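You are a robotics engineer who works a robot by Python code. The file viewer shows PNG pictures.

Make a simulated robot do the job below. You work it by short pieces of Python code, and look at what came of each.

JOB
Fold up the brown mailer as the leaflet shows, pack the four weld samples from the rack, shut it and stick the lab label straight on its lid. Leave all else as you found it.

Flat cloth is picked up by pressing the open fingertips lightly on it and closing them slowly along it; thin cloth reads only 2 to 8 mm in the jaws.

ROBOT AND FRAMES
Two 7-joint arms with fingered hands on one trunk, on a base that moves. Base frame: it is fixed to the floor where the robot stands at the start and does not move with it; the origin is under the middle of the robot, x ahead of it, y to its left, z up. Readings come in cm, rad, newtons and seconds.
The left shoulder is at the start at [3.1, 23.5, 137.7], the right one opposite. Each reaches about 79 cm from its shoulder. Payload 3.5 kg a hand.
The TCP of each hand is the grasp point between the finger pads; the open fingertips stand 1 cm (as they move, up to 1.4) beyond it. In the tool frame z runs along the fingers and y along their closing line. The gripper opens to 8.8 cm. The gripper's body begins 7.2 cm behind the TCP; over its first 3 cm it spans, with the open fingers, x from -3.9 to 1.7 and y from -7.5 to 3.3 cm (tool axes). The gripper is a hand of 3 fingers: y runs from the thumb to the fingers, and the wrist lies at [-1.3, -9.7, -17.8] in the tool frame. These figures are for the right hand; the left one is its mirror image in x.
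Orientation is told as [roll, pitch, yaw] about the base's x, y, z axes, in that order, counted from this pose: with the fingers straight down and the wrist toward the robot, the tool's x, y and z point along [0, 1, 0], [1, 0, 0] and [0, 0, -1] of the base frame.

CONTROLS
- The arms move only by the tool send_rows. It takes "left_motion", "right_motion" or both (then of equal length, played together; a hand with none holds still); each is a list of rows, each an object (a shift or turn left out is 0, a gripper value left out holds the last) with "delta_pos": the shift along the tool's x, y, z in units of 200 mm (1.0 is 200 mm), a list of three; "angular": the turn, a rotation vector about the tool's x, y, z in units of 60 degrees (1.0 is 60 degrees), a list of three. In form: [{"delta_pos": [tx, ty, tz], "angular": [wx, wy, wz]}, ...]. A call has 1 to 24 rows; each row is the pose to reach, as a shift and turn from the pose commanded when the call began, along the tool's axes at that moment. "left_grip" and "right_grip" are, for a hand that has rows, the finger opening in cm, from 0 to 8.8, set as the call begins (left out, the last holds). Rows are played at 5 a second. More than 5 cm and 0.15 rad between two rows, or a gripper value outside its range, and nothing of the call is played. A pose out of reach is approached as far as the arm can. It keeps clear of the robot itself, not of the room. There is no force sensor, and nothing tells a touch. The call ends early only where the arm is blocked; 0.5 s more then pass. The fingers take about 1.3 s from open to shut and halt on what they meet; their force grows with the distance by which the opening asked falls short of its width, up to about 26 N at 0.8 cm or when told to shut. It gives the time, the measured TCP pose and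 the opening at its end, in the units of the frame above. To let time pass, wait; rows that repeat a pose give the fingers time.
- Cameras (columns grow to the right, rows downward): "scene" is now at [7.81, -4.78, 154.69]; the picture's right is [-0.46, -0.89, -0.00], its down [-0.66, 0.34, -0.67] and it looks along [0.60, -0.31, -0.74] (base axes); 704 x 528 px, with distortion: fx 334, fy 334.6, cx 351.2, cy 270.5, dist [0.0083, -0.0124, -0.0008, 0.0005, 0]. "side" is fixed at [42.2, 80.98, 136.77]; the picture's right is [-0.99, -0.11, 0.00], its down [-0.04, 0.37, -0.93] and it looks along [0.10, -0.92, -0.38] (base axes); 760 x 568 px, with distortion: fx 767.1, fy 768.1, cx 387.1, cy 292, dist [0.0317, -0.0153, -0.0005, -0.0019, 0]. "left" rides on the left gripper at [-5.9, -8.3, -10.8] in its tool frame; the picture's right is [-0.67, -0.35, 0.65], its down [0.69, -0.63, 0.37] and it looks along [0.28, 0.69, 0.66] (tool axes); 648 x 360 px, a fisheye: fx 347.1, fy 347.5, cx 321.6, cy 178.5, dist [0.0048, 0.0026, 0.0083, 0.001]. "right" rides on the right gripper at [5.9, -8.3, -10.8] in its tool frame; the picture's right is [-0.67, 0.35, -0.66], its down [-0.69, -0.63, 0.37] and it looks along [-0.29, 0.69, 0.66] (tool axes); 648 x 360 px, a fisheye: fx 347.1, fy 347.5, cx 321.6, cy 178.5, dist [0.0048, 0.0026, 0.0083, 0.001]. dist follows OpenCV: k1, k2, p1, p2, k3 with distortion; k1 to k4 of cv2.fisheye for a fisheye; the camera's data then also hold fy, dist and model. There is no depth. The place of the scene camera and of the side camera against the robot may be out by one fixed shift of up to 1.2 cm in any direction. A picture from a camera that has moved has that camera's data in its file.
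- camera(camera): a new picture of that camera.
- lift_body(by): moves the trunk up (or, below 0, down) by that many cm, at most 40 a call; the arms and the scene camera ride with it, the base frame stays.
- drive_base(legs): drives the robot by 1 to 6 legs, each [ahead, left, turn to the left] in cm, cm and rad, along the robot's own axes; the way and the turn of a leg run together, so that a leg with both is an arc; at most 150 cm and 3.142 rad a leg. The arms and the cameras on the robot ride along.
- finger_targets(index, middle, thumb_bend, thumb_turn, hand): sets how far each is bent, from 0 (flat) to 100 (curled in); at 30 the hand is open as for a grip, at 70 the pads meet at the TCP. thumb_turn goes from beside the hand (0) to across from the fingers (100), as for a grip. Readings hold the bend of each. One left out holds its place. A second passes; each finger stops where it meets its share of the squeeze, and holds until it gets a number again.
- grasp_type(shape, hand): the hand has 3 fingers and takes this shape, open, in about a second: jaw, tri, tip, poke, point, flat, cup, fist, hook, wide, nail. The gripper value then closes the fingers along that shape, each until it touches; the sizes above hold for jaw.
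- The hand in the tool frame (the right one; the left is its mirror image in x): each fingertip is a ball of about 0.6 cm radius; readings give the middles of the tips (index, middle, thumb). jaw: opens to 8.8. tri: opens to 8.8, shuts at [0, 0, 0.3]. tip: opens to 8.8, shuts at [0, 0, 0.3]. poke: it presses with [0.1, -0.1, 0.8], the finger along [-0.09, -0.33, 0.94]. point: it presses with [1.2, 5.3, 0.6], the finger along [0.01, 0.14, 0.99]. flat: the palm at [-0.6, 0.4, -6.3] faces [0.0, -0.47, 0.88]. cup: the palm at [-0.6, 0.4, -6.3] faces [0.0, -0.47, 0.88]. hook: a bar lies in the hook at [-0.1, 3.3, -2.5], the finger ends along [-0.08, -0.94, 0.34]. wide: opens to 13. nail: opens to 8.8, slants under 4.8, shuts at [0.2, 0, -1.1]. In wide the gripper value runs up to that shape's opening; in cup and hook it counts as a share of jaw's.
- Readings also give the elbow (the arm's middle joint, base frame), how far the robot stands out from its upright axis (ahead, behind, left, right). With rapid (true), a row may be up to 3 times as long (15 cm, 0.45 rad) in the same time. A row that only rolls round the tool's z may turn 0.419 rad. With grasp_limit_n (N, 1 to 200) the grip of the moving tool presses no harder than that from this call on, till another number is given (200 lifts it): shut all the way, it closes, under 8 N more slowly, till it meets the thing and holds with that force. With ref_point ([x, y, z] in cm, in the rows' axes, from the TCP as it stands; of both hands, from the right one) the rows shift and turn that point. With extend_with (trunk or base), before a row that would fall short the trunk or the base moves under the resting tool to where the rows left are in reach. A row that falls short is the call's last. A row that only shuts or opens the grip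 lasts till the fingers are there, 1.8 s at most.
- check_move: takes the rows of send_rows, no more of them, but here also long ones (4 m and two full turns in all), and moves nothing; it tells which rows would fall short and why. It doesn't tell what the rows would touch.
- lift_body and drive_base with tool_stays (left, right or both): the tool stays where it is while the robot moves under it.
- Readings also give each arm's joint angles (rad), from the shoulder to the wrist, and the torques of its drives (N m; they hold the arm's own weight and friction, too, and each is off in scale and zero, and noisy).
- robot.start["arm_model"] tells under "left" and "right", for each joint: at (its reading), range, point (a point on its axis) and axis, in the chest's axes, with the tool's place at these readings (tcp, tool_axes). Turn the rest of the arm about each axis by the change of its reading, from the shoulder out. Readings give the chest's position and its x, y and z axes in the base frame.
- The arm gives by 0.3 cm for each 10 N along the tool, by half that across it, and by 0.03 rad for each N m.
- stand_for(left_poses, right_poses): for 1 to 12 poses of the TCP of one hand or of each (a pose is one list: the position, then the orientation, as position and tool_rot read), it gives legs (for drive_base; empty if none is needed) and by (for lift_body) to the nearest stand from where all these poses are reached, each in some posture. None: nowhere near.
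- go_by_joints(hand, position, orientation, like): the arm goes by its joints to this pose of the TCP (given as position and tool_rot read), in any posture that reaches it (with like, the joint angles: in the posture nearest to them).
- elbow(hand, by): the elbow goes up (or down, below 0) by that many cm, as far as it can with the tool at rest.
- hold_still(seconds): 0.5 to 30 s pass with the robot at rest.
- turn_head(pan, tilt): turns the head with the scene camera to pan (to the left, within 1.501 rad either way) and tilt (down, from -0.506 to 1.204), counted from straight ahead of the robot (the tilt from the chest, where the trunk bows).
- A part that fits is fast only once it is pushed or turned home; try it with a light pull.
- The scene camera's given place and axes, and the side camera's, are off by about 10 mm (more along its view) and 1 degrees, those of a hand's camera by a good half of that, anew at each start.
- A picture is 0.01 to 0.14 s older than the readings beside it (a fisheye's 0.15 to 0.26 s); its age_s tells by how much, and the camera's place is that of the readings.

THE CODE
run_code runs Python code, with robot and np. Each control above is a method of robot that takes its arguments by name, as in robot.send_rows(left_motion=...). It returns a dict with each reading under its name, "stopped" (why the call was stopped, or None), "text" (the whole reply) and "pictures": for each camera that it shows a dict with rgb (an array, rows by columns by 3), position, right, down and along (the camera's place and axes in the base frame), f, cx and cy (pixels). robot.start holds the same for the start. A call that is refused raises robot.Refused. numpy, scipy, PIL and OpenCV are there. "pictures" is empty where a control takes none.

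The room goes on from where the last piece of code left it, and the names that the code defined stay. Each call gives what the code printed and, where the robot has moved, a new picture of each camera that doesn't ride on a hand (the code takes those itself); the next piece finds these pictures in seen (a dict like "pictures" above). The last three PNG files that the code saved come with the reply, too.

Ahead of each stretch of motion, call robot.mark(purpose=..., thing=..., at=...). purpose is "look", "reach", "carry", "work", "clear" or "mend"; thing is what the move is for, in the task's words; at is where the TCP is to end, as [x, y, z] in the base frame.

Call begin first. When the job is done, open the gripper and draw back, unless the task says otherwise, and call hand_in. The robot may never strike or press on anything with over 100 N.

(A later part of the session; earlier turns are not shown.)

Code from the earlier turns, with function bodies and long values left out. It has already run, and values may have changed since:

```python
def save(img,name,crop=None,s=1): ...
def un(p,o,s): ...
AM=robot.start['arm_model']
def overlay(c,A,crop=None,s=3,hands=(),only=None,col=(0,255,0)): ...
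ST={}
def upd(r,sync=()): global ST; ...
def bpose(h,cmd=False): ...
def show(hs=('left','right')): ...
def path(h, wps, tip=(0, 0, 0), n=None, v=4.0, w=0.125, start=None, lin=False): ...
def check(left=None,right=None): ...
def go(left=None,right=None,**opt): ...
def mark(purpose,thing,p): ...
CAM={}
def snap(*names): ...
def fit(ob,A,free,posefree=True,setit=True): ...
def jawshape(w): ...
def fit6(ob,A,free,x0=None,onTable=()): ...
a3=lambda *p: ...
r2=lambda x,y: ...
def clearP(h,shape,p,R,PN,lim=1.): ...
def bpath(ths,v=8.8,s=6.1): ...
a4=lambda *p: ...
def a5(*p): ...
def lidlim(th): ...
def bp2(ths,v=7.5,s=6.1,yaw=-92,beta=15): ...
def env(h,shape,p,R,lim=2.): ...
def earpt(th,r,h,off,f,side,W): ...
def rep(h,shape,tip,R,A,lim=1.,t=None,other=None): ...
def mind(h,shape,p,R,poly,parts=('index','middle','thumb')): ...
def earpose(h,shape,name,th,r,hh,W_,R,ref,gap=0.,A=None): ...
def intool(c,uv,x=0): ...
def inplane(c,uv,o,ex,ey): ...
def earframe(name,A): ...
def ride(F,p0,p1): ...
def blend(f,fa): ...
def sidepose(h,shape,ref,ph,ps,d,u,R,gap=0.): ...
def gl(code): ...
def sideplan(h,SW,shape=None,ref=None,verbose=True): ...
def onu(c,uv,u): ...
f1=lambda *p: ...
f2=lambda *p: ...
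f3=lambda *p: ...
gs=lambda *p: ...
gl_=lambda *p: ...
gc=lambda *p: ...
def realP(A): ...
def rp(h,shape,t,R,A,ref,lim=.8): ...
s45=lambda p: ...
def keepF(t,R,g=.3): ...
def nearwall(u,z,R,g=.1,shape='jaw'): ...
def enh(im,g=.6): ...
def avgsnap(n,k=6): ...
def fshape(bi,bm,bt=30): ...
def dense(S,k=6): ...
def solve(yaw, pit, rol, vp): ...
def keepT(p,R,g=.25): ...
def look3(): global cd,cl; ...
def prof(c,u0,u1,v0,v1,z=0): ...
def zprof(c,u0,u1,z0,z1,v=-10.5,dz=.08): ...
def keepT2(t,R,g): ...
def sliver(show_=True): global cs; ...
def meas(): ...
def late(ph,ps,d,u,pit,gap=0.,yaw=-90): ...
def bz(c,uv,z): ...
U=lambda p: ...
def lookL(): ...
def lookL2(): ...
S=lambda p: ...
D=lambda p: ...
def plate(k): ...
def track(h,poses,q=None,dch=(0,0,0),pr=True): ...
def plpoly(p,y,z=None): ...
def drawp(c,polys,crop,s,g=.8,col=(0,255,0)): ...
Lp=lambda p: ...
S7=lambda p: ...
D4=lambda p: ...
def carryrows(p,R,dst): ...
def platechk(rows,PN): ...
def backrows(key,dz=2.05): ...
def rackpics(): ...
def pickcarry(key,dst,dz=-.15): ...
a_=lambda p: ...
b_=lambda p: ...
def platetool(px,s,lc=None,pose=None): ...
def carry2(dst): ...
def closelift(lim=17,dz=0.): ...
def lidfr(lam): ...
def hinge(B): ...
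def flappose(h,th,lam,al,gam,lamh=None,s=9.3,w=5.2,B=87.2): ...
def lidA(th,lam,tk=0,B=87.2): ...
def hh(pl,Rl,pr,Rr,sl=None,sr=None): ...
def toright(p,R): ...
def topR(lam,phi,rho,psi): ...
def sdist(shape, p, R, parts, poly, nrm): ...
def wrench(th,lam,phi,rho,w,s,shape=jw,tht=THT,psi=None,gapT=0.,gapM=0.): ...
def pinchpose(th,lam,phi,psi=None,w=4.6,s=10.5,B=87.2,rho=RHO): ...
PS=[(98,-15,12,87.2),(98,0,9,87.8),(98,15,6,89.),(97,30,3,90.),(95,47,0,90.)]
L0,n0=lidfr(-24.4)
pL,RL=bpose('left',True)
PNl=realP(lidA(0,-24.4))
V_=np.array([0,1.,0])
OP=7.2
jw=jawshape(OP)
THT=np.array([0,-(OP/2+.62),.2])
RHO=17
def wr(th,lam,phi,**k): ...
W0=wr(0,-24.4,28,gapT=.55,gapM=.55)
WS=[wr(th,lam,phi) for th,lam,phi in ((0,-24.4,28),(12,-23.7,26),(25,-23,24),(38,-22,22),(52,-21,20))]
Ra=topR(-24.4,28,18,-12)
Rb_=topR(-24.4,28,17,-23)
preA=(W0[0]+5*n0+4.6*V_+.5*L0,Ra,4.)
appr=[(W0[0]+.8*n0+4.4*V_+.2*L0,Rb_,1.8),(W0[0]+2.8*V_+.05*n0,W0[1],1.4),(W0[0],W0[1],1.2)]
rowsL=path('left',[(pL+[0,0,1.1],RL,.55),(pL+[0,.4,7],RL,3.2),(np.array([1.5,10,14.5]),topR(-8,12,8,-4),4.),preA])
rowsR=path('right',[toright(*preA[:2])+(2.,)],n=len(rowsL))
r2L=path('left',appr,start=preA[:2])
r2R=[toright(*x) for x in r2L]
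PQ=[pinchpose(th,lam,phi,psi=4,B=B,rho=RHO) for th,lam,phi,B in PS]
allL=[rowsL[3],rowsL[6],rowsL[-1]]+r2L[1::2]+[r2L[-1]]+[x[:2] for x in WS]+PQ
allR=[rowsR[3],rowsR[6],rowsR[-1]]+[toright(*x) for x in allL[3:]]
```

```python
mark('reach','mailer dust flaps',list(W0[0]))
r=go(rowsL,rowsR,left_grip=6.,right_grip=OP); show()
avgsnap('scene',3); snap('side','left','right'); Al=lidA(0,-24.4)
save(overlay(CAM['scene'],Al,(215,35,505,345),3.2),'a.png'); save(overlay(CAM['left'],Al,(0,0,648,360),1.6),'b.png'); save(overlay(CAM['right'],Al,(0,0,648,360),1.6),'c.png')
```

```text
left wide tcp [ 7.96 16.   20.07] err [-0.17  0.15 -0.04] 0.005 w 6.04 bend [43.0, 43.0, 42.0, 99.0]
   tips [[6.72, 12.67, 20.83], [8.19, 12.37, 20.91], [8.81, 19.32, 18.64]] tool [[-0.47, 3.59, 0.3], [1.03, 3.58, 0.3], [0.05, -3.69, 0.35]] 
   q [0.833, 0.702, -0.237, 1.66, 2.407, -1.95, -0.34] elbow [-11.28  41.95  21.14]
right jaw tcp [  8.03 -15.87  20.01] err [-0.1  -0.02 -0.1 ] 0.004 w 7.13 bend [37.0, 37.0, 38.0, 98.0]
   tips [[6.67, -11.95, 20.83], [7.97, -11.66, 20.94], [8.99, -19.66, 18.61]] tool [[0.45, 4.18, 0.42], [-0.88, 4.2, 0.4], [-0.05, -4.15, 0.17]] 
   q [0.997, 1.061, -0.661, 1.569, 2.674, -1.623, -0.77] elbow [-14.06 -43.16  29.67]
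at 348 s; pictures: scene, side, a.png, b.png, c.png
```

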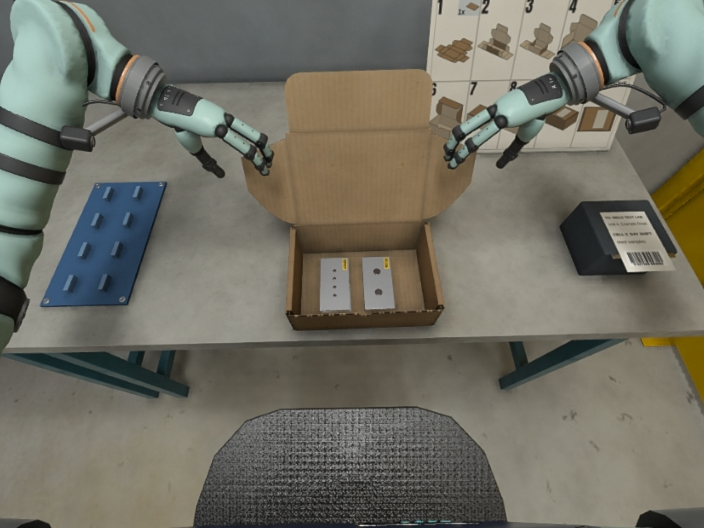

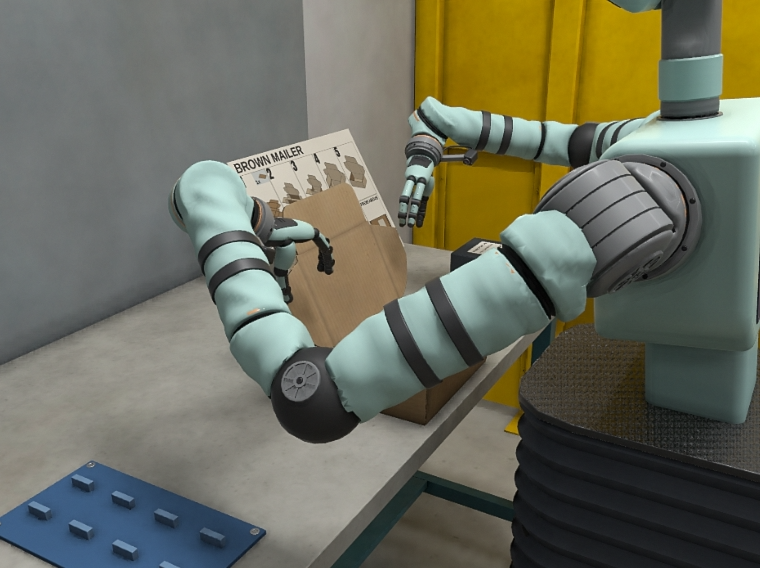

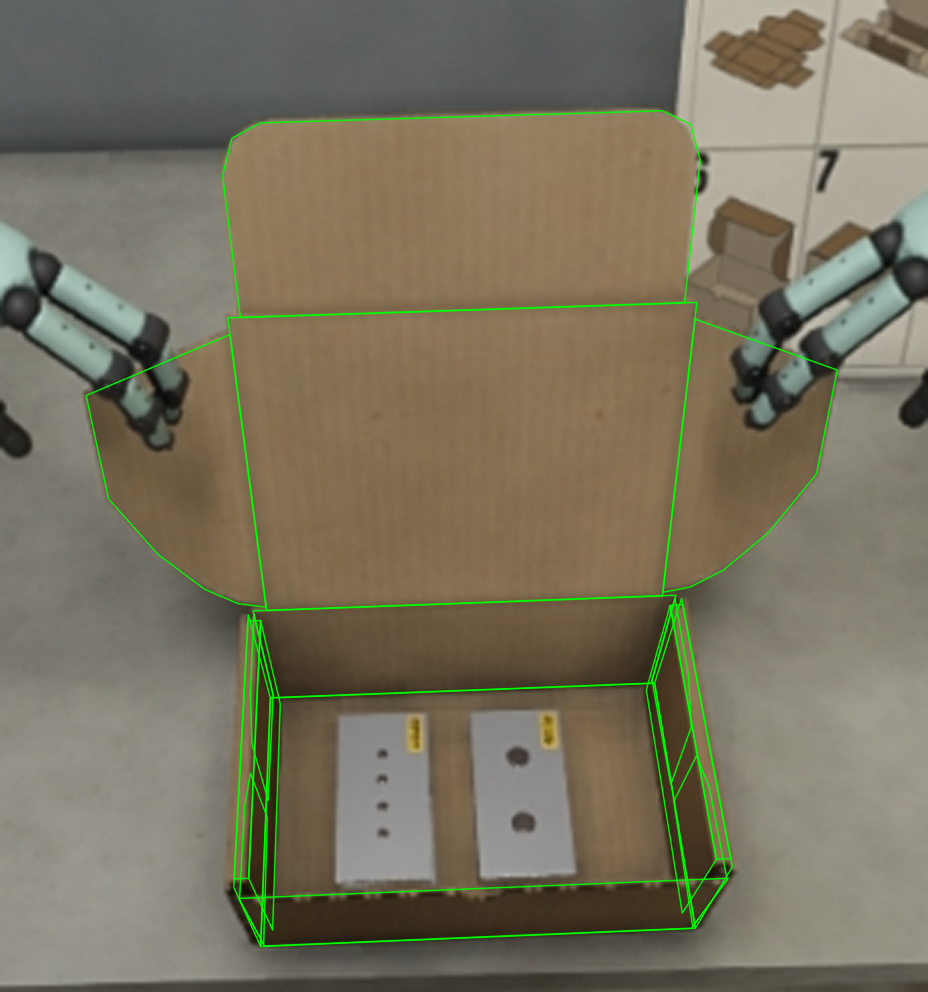

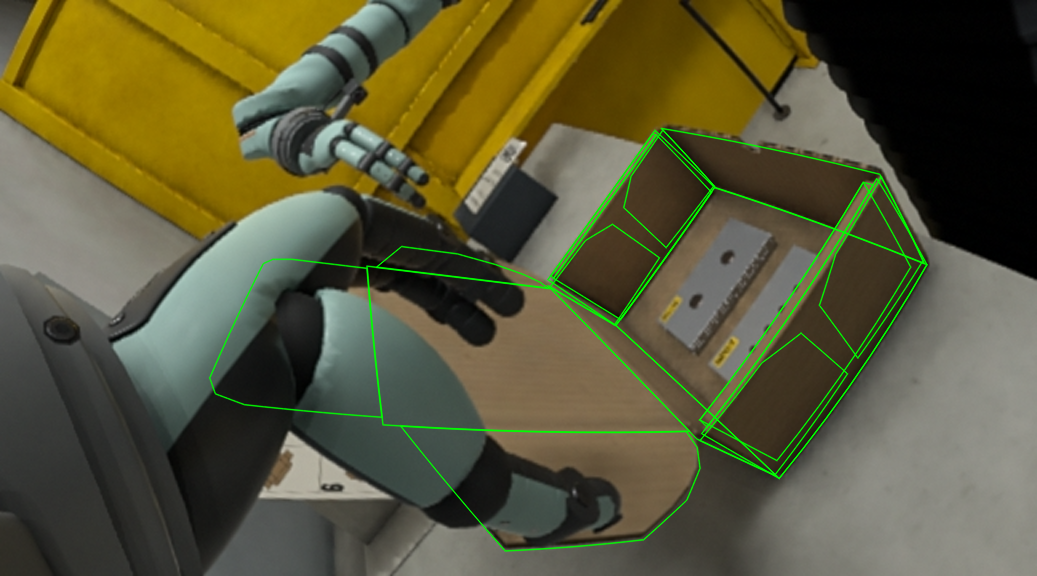

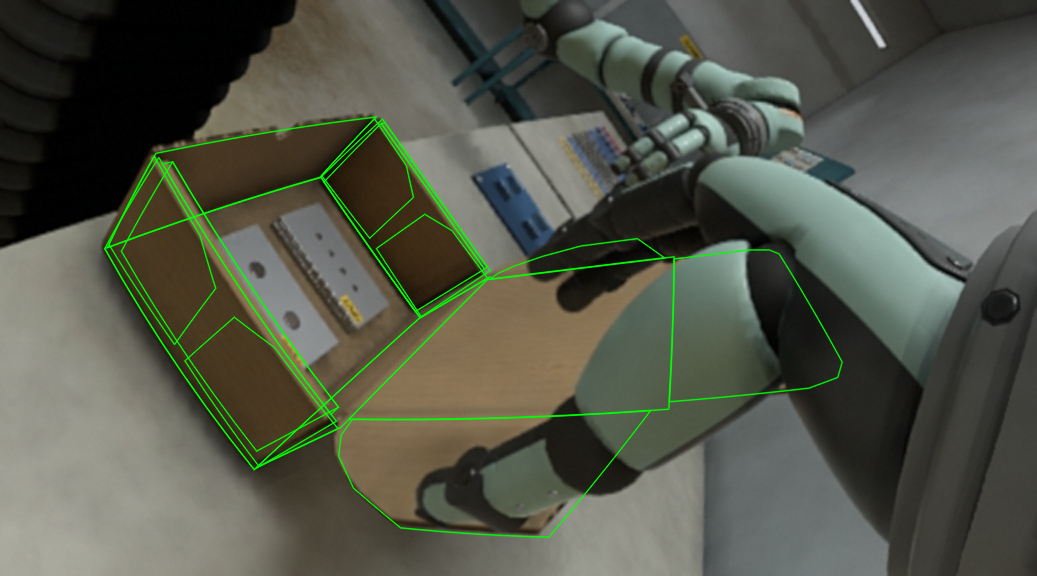

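```python
r=go(r2L,r2R,left_grip=OP); show()
def lidpics(Al):
    avgsnap('scene',2); snap('side','left','right')
    save(overlay(CAM['scene'],Al,(180,20,540,345),2.8),'a.png'); save(overlay(CAM['left'],Al,(150,0,648,360),2),'b.png'); save(overlay(CAM['right'],Al,(0,0,498,360),2),'c.png')
lidpics(Al)
```

```text
left wide tcp [12.35 11.45 17.59] err [-0.14  0.2   0.  ] 0.001 w 7.23 bend [37.0, 38.0, 37.0, 99.0]
   tips [[10.0, 8.01, 18.35], [11.28, 7.41, 18.43], [14.29, 15.0, 16.14]] tool [[-0.49, 4.19, 0.33], [0.92, 4.15, 0.32], [0.04, -4.29, 0.33]] 
   q [1.07, 0.532, -0.401, 1.234, 2.492, -2.143, -0.557] elbow [-6.24 35.15 23.73]
right jaw tcp [ 12.39 -11.25  17.44] err [-0.1  -0.   -0.15] 0.005 w 7.13 bend [37.0, 37.0, 38.0, 98.0]
   tips [[10.09, -7.77, 18.1], [11.26, -7.16, 18.2], [14.28, -14.74, 16.2]] tool [[0.45, 4.18, 0.42], [-0.88, 4.2, 0.4], [-0.05, -4.15, 0.17]] 
   q [1.21, 0.773, -0.796, 1.164, 2.751, -1.936, -0.864] elbow [ -7.6  -34.88  29.75]
at 351 s; pictures: scene, side, a.png, b.png, c.png
```

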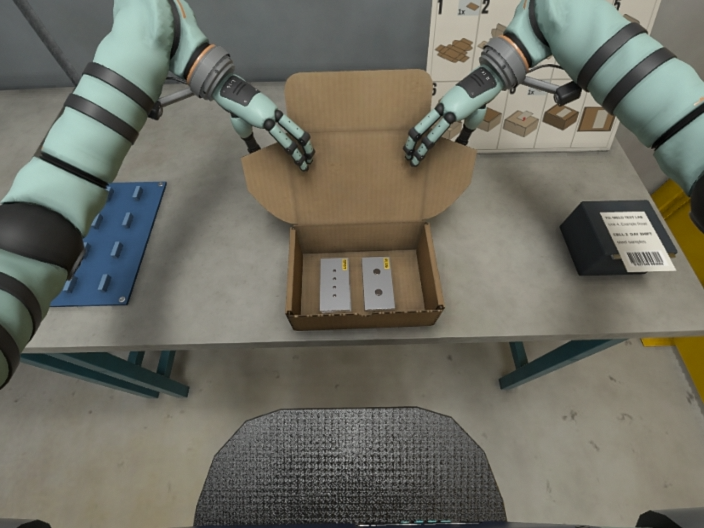

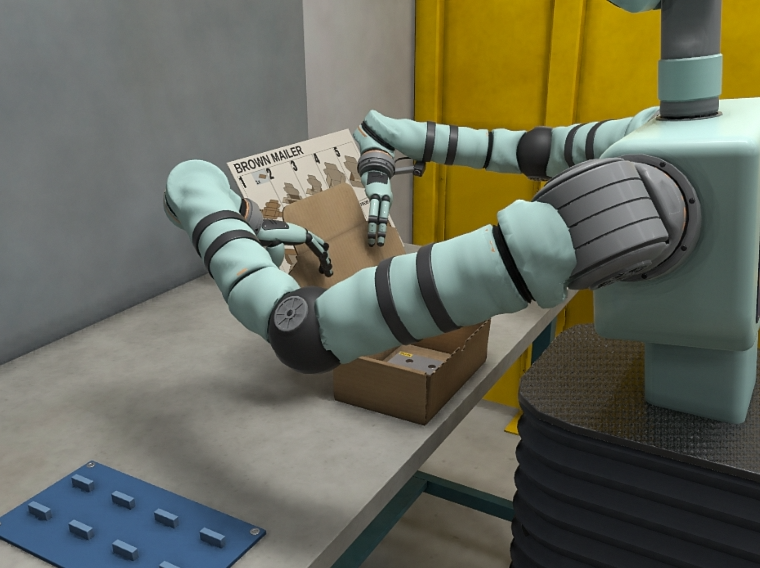

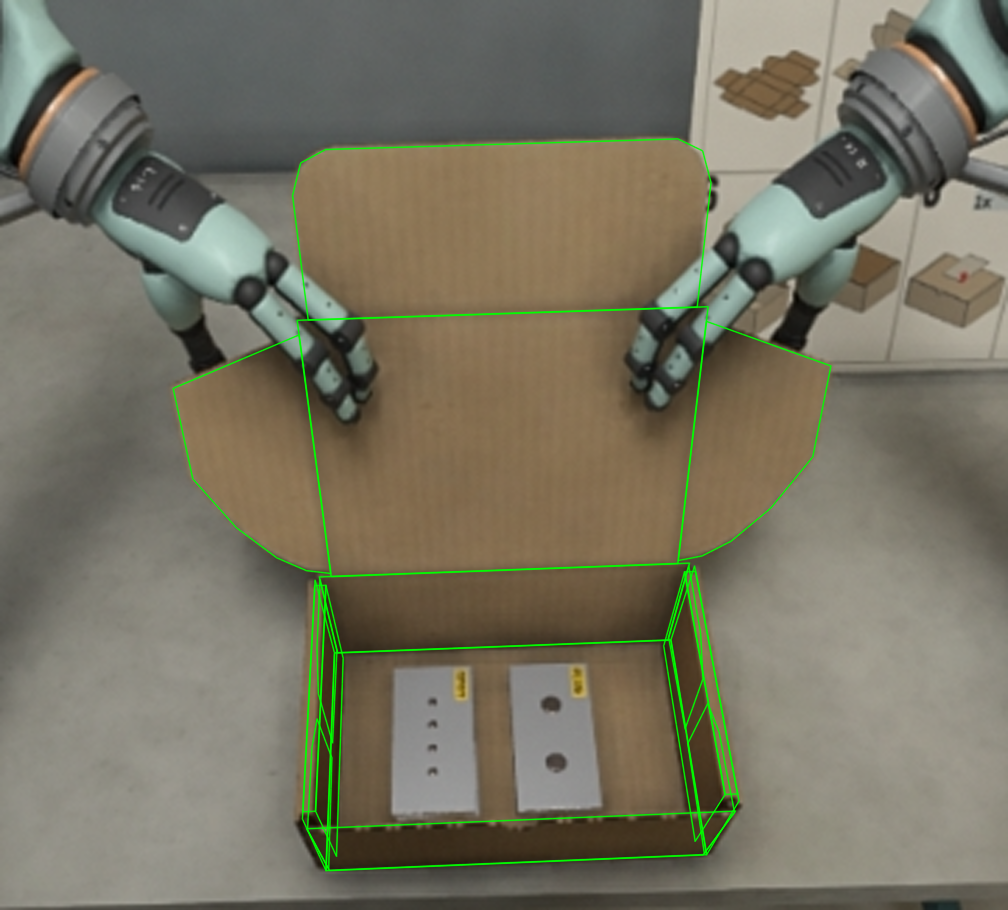

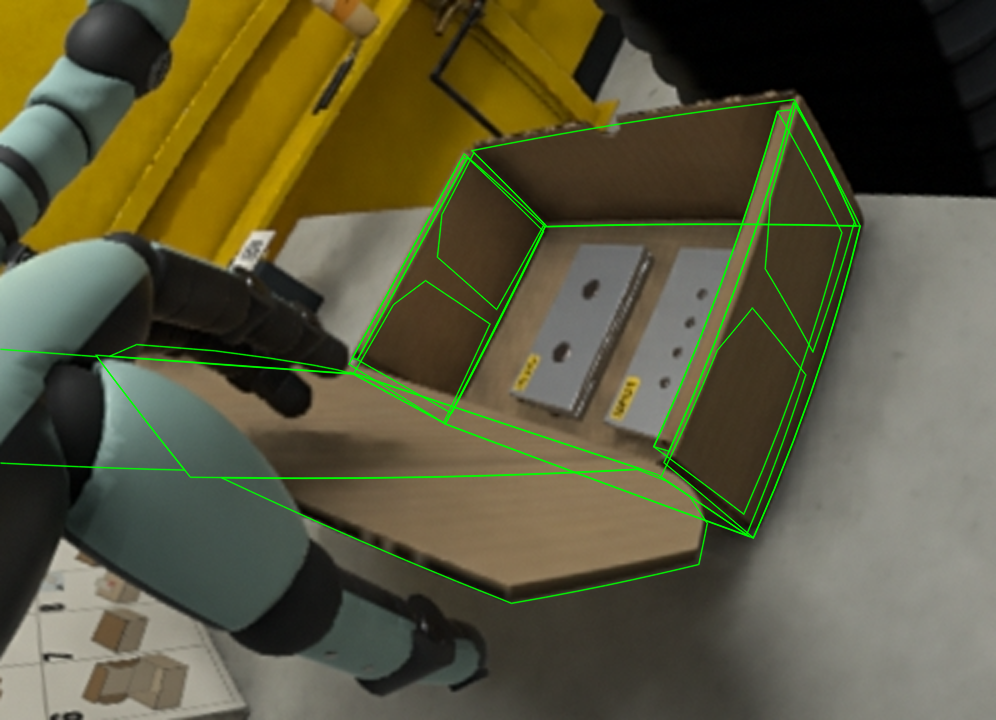

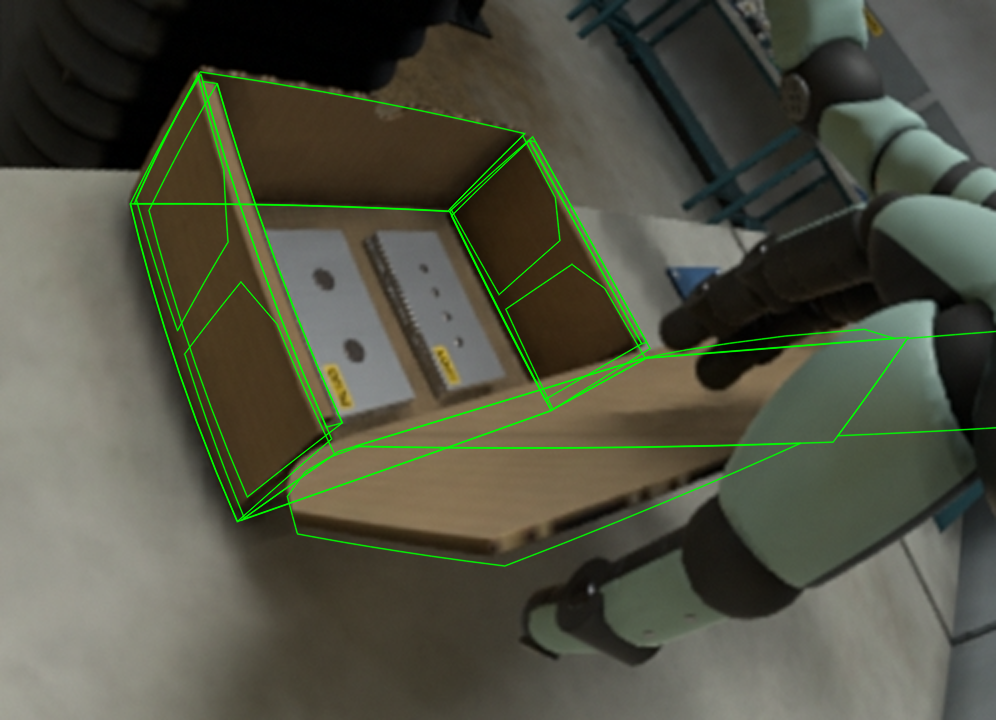

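```python
rowsL=path('left',[(x[0],x[1],1.) for x in WS],w=.1); rowsR=[toright(*x) for x in rowsL]; print(len(rowsL))
mark('work','mailer dust flaps',list(rowsL[-1][0]))
r=go(rowsL,rowsR); show()
lidpics(lidA(52,-21))
```

```text
8
left wide tcp [ 9.91 10.14 20.03] err [-0.21  0.06  0.09] 0.011 w 7.22 bend [37.0, 38.0, 37.0, 98.0]
   tips [[10.66, 6.04, 20.86], [11.92, 6.63, 21.0], [8.73, 13.99, 18.54]] tool [[-0.47, 4.21, 0.43], [0.91, 4.06, 0.22], [0.0, -4.28, 0.24]] 
   q [0.794, 0.595, -0.264, 1.862, 1.829, -1.627, 0.093] elbow [-11.65  39.74  18.88]
right jaw tcp [  9.98 -10.24  19.98] err [-0.14 -0.15  0.04] 0.004 w 7.33 bend [41.0, 39.0, 36.0, 99.0]
   tips [[10.57, -6.55, 20.61], [11.99, -6.88, 20.68], [8.98, -13.64, 18.44]] tool [[0.53, 3.72, 0.47], [-0.93, 3.85, 0.41], [-0.07, -3.84, 0.45]] 
   q [1.012, 1.091, -0.747, 1.824, 2.133, -1.051, -0.284] elbow [-14.51 -43.14  30.34]
at 353 s; pictures: scene, side, a.png, b.png, c.png
```

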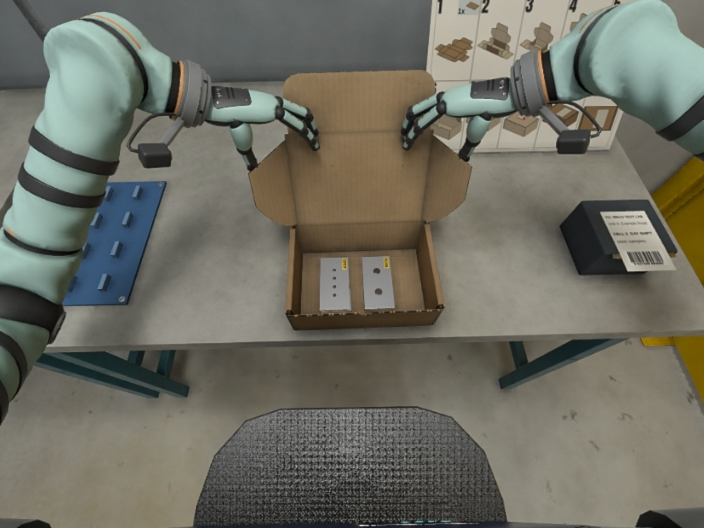

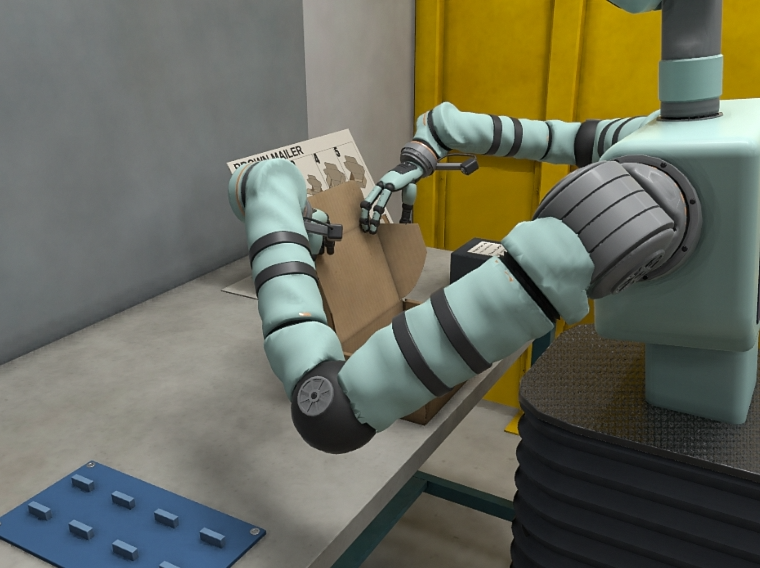

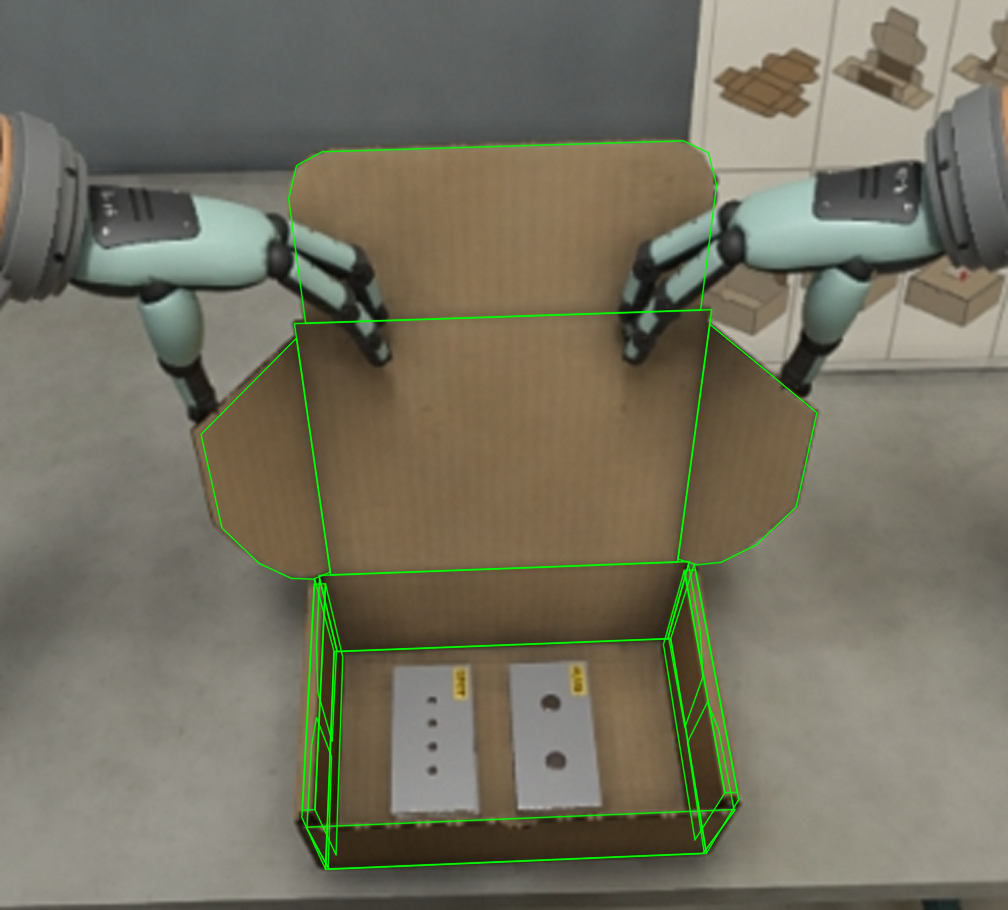

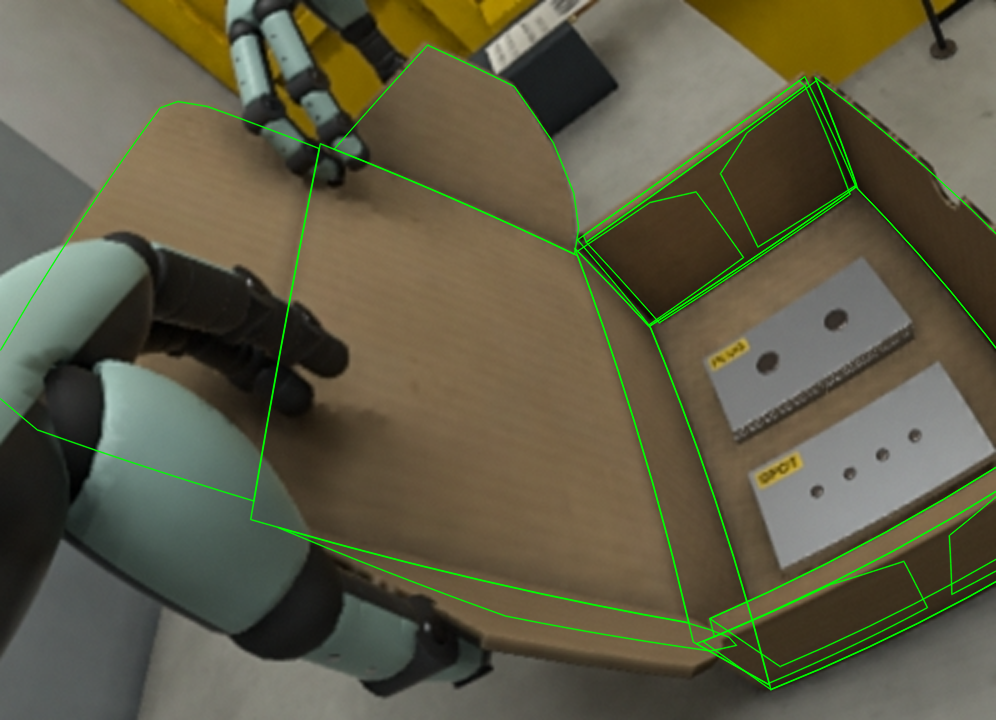

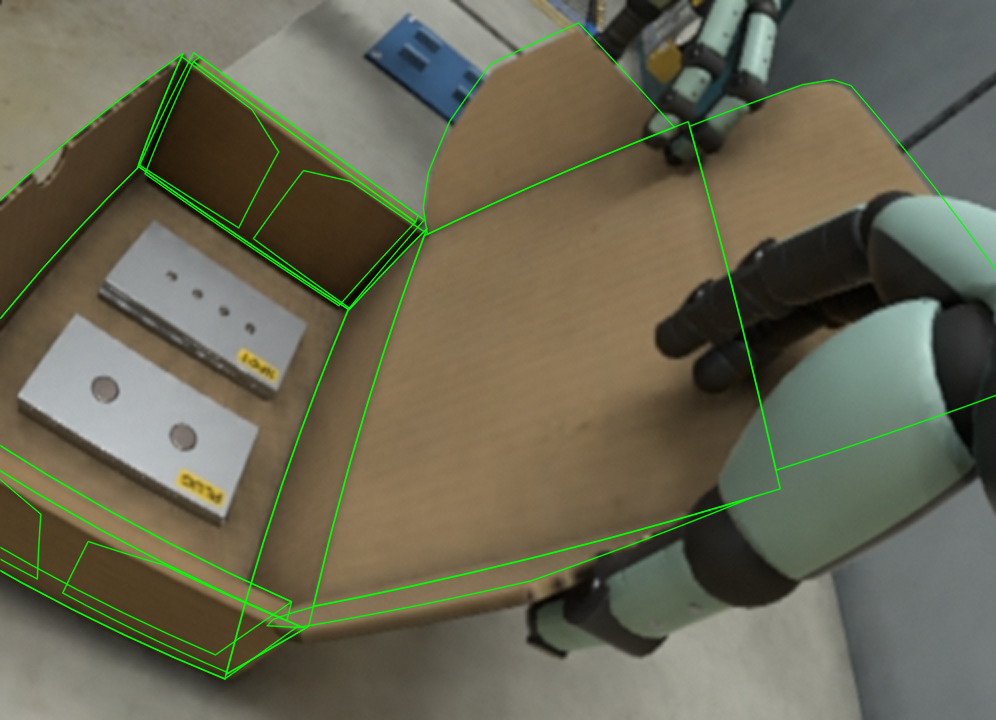

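```python
PIN=dict(w=4.6,s=10.2,rho=15)
P1=pinchpose(97,-20,14,psi=5,B=87.2,**PIN)
rowsL=path('left',[(P1[0],P1[1],.8)],n=6); rowsL+=[rowsL[-1]]*2; rowsR=[toright(*x) for x in rowsL]
r=go(rowsL,rowsR,left_grip=0,right_grip=0,grasp_limit_n=10); show()
lidpics(lidA(97,-20))
```

```text
left wide tcp [ 6.86  9.86 19.08] err [-0.23  0.1   0.1 ] 0.003 w 4.52 bend [61.0, 63.0, 36.0, 99.0]
   tips [[6.52, 8.24, 19.16], [7.9, 8.54, 18.99], [6.45, 14.22, 17.79]] tool [[-0.49, 1.54, 0.37], [0.92, 1.36, 0.34], [0.1, -4.56, 0.15]] 
   q [0.833, 0.63, -0.332, 1.805, 2.079, -1.728, 0.026] elbow [-10.82  39.97  19.54]
right jaw tcp [ 7.07 -9.92 19.11] err [-0.02 -0.15  0.13] 0.002 w 1.88 bend [70.0, 65.0, 61.0, 100.0]
   tips [[6.66, -9.01, 19.2], [8.0, -8.67, 19.16], [6.92, -11.13, 18.65]] tool [[0.49, 0.85, 0.18], [-0.81, 1.32, 0.2], [-0.01, -1.3, 0.14]] 
   q [1.037, 1.052, -0.771, 1.765, 2.368, -1.274, -0.386] elbow [-13.18 -42.36  30.  ]
at 355 s; pictures: scene, side, a.png, b.png, c.png
```

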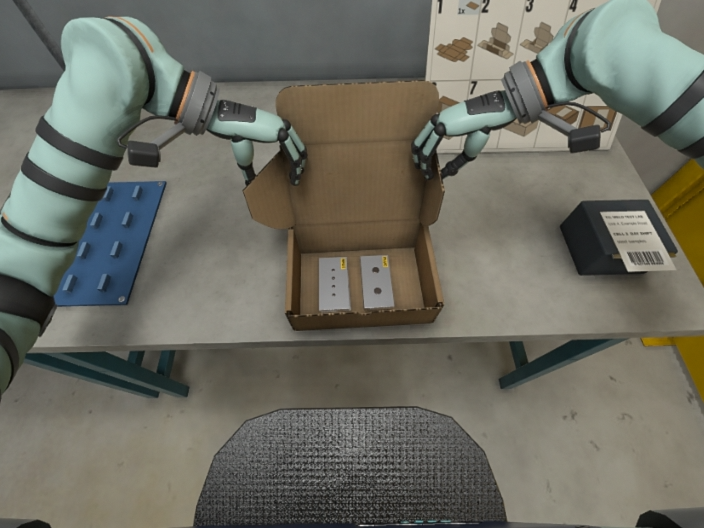

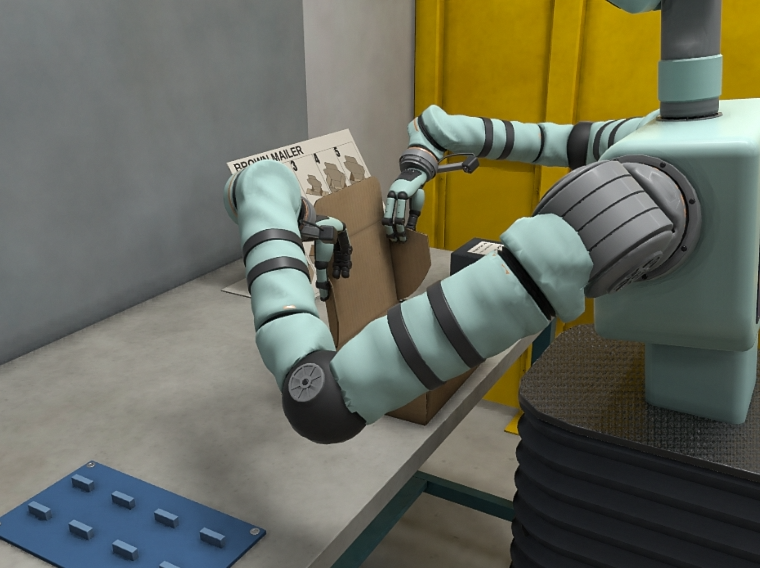

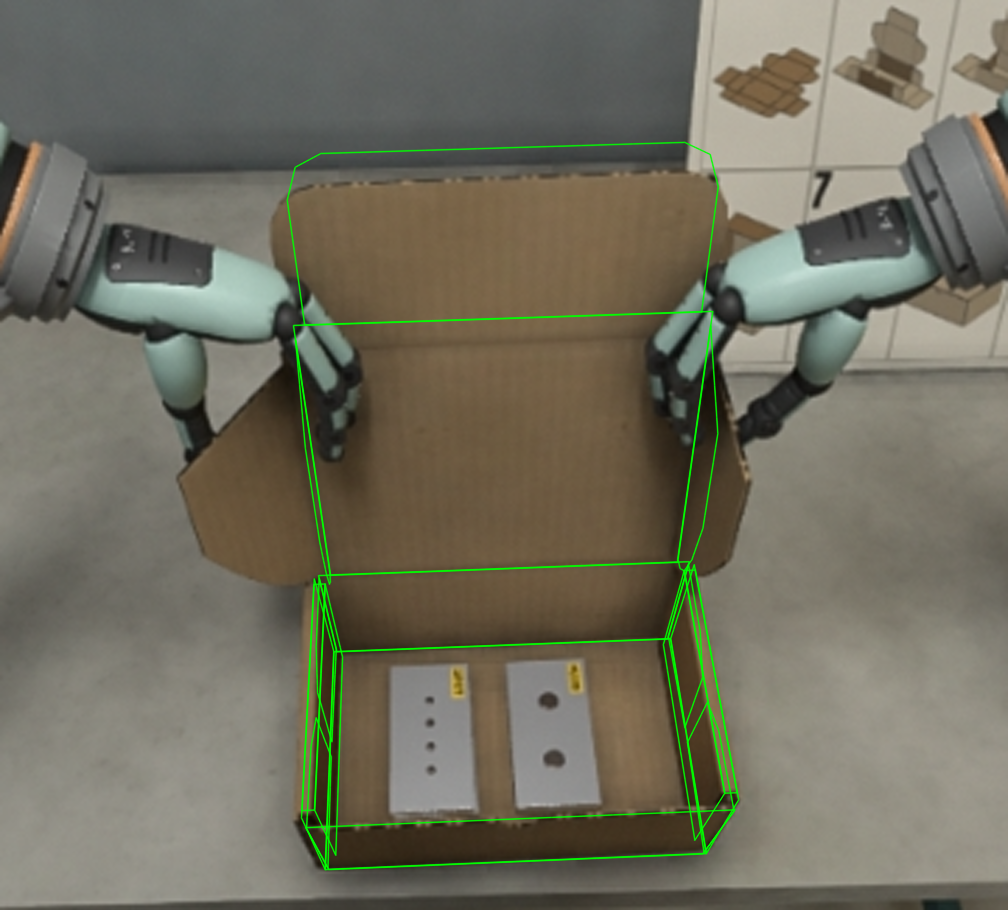

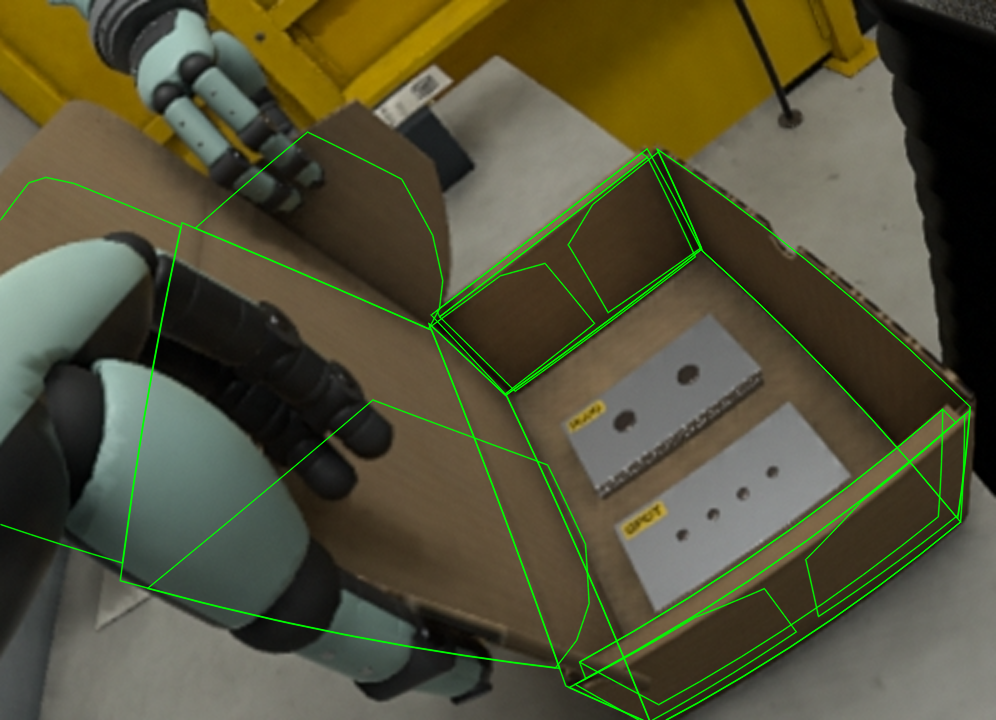

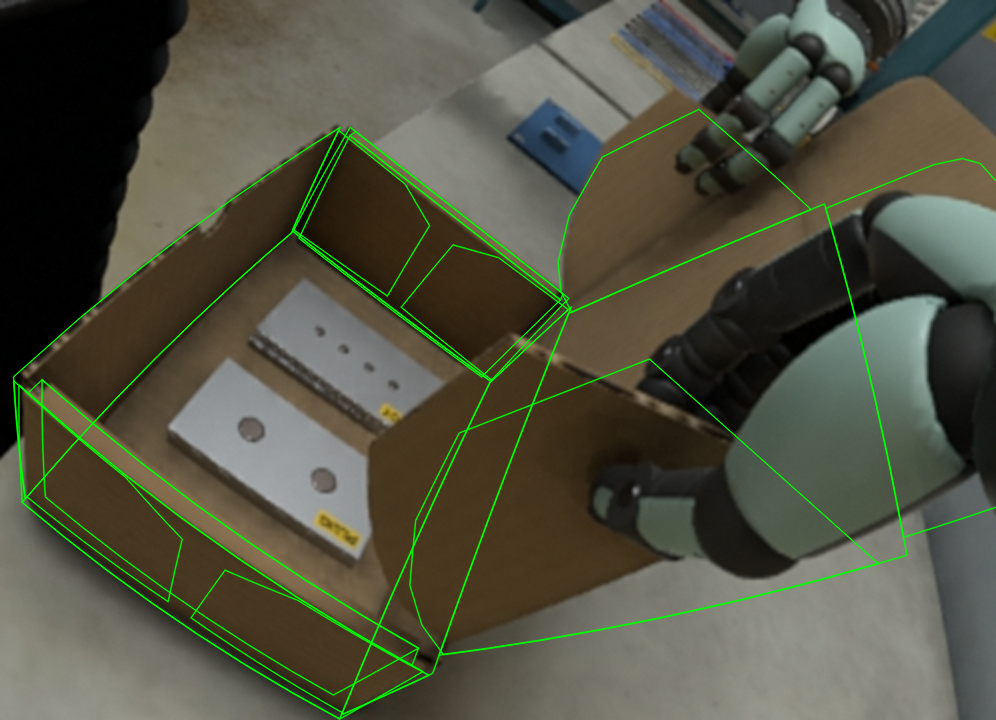

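```python
r=robot.hold_still(seconds=1.0); upd(r); show()
avgsnap('scene',3); snap('side','left','right')
save(enh(CAM['scene']['rgb'],.8),'a.png',(220,60,490,345),3.6); save(enh(CAM['left']['rgb'],.75),'b.png',(150,0,648,360),2); save(enh(CAM['right']['rgb'],.75),'c.png',(0,0,498,360),2)
```

```text
left wide tcp [ 6.78  9.95 18.96] err [-0.3   0.18 -0.02] 0.002 w 0.18 bend [75.0, 73.0, 60.0, 100.0]
   tips [[6.26, 10.8, 18.88], [7.64, 10.44, 18.53], [6.53, 11.98, 18.2]] tool [[-0.44, -0.9, -0.1], [0.94, -0.49, 0.22], [0.0, -2.17, 0.23]] 
   q [0.829, 0.628, -0.332, 1.806, 2.077, -1.726, 0.026] elbow [-11.18  39.87  19.66]
right jaw tcp [ 6.99 -9.73 19.08] err [-0.1   0.03  0.1 ] 0.004 w 0.6 bend [71.0, 70.0, 67.0, 100.0]
   tips [[6.61, -9.27, 19.05], [7.95, -9.18, 18.91], [6.96, -10.41, 18.87]] tool [[0.42, 0.39, 0.18], [-0.92, 0.6, 0.23], [-0.05, -0.71, 0.03]] 
   q [1.038, 1.052, -0.771, 1.763, 2.37, -1.274, -0.386] elbow [-13.18 -42.36  30.  ]
at 358 s; pictures: scene, side, a.png, b.png, c.png
```

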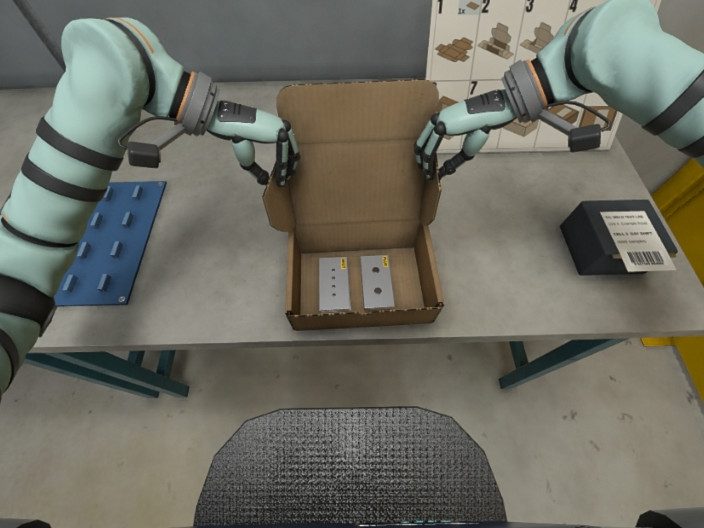

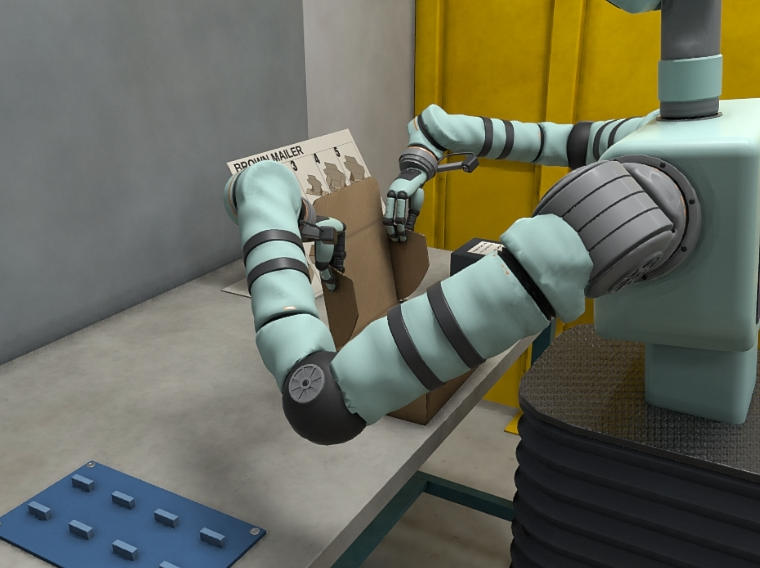

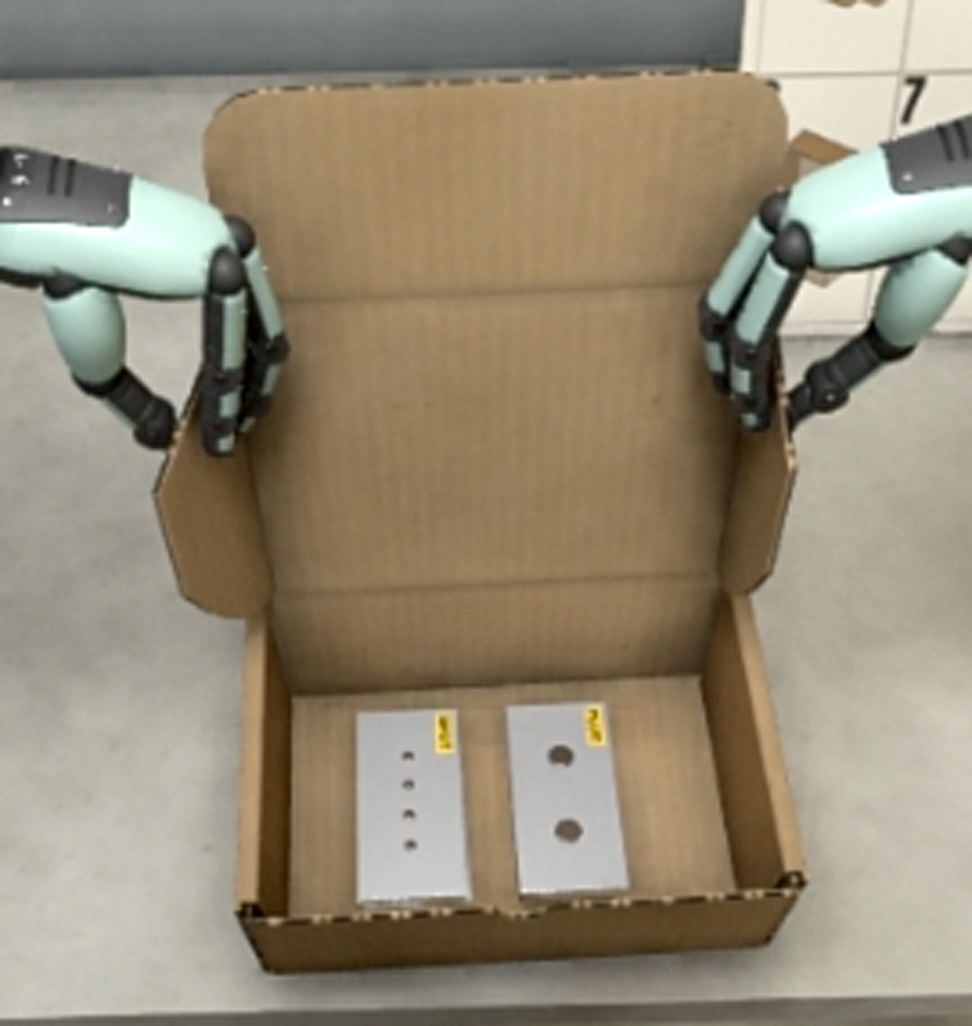

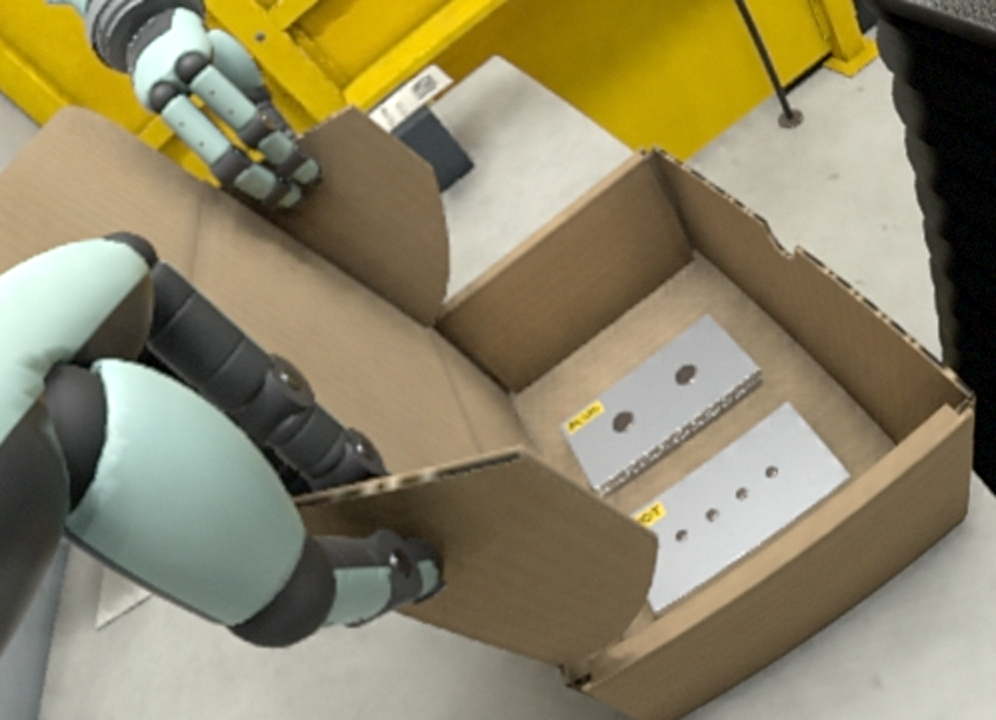

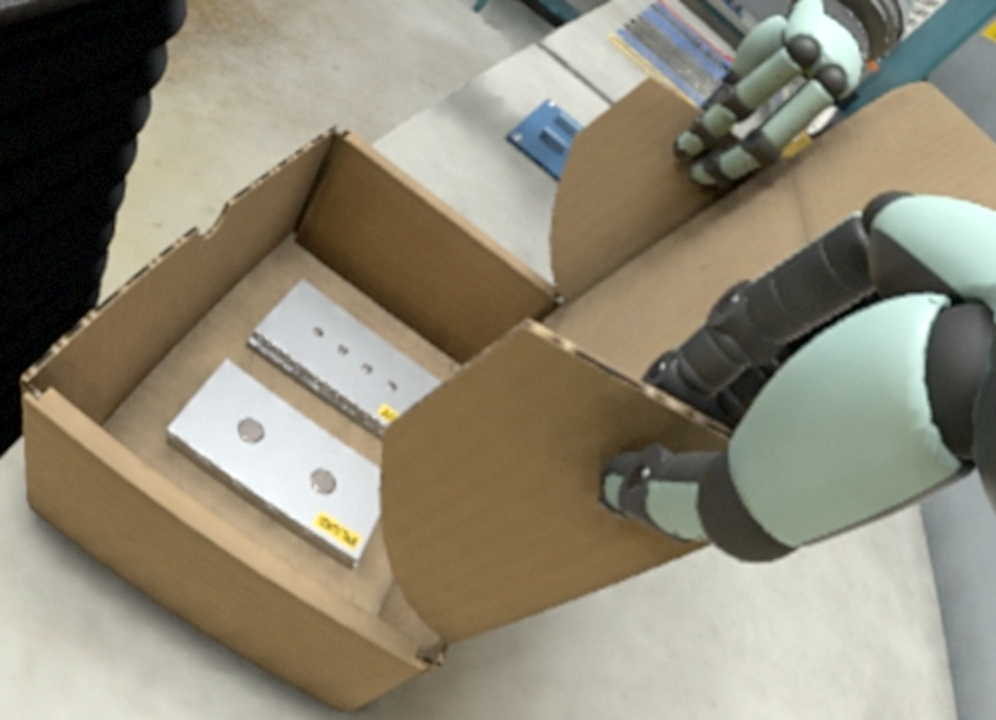

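```python
sc=CAM['scene']; a_=lambda p:un(p,(220,60),3.6); l_=lambda p:un(p,(150,0),2); r_=lambda p:un(p,(0,0),2)
Al=lidA(80,-9)
ob=[(sc,'F',0,a_((768,945))),(sc,'F',1,a_((268,973))),(sc,'F',2,a_((240,920))),(sc,'F',3,a_((800,893))),(sc,'dL',5,a_((155,495))),(sc,'dR',5,a_((795,468))),(sc,'dL',4,a_((183,597))),(sc,'dR',4,a_((775,570))),(sc,'lid',0,a_((722,572))),(sc,'lid',1,a_((272,594))),(sc,'tuck',4,a_((258,90))),(sc,'tuck',5,a_((735,70))),
(CAM['left'],'dL',5,l_((522,451))),(CAM['left'],'dL',4,l_((657,537))),(CAM['left'],'dR',5,l_((352,106))),(CAM['right'],'dR',5,r_((529,322))),(CAM['right'],'dR',4,r_((384,424))),(CAM['right'],'dL',5,r_((650,78)))]
Af=fit(ob,Al,['B','lid','dL','dR','tuck'])
lam=Af['lid']-(90-Af['B']); print('lam',lam)
for h in ('left','right'):
    p,R=bpose(h); T=np.array(ST[h+'_fingertips']); c=p+R@((T[0]+T[1])/4+T[2]/2); L_,n_=lidfr(lam); d=c-hinge(Af['B']); print(h,'pinch',c.round(2),'s %.2f b %.2f a %.2f'%(d@L_,d@n_,abs(d[1])-10.3))
save(overlay(sc,Af,(220,60,490,345),3.6),'a.png')
```

```text
shift [0.1  0.25 0.  ] turn 0.30 {'B': 88.1, 'lid': -7.5, 'dL': 74.4, 'dR': 90.3, 'tuck': -5.6} res [4.  1.7 1.2 1.3 3.  2.8 2.9 2.6 1.7 1.  2.2 3.3 0.2 1.2 1.8 1.5 2.8 4.1]
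lam -9.400000000000006
left pinch [ 6.69 11.01 18.45] s 10.39 b 2.80 a 0.71
right pinch [  6.96 -10.11  18.92] s 10.90 b 2.61 a -0.19
at 358 s; pictures: a.png
```

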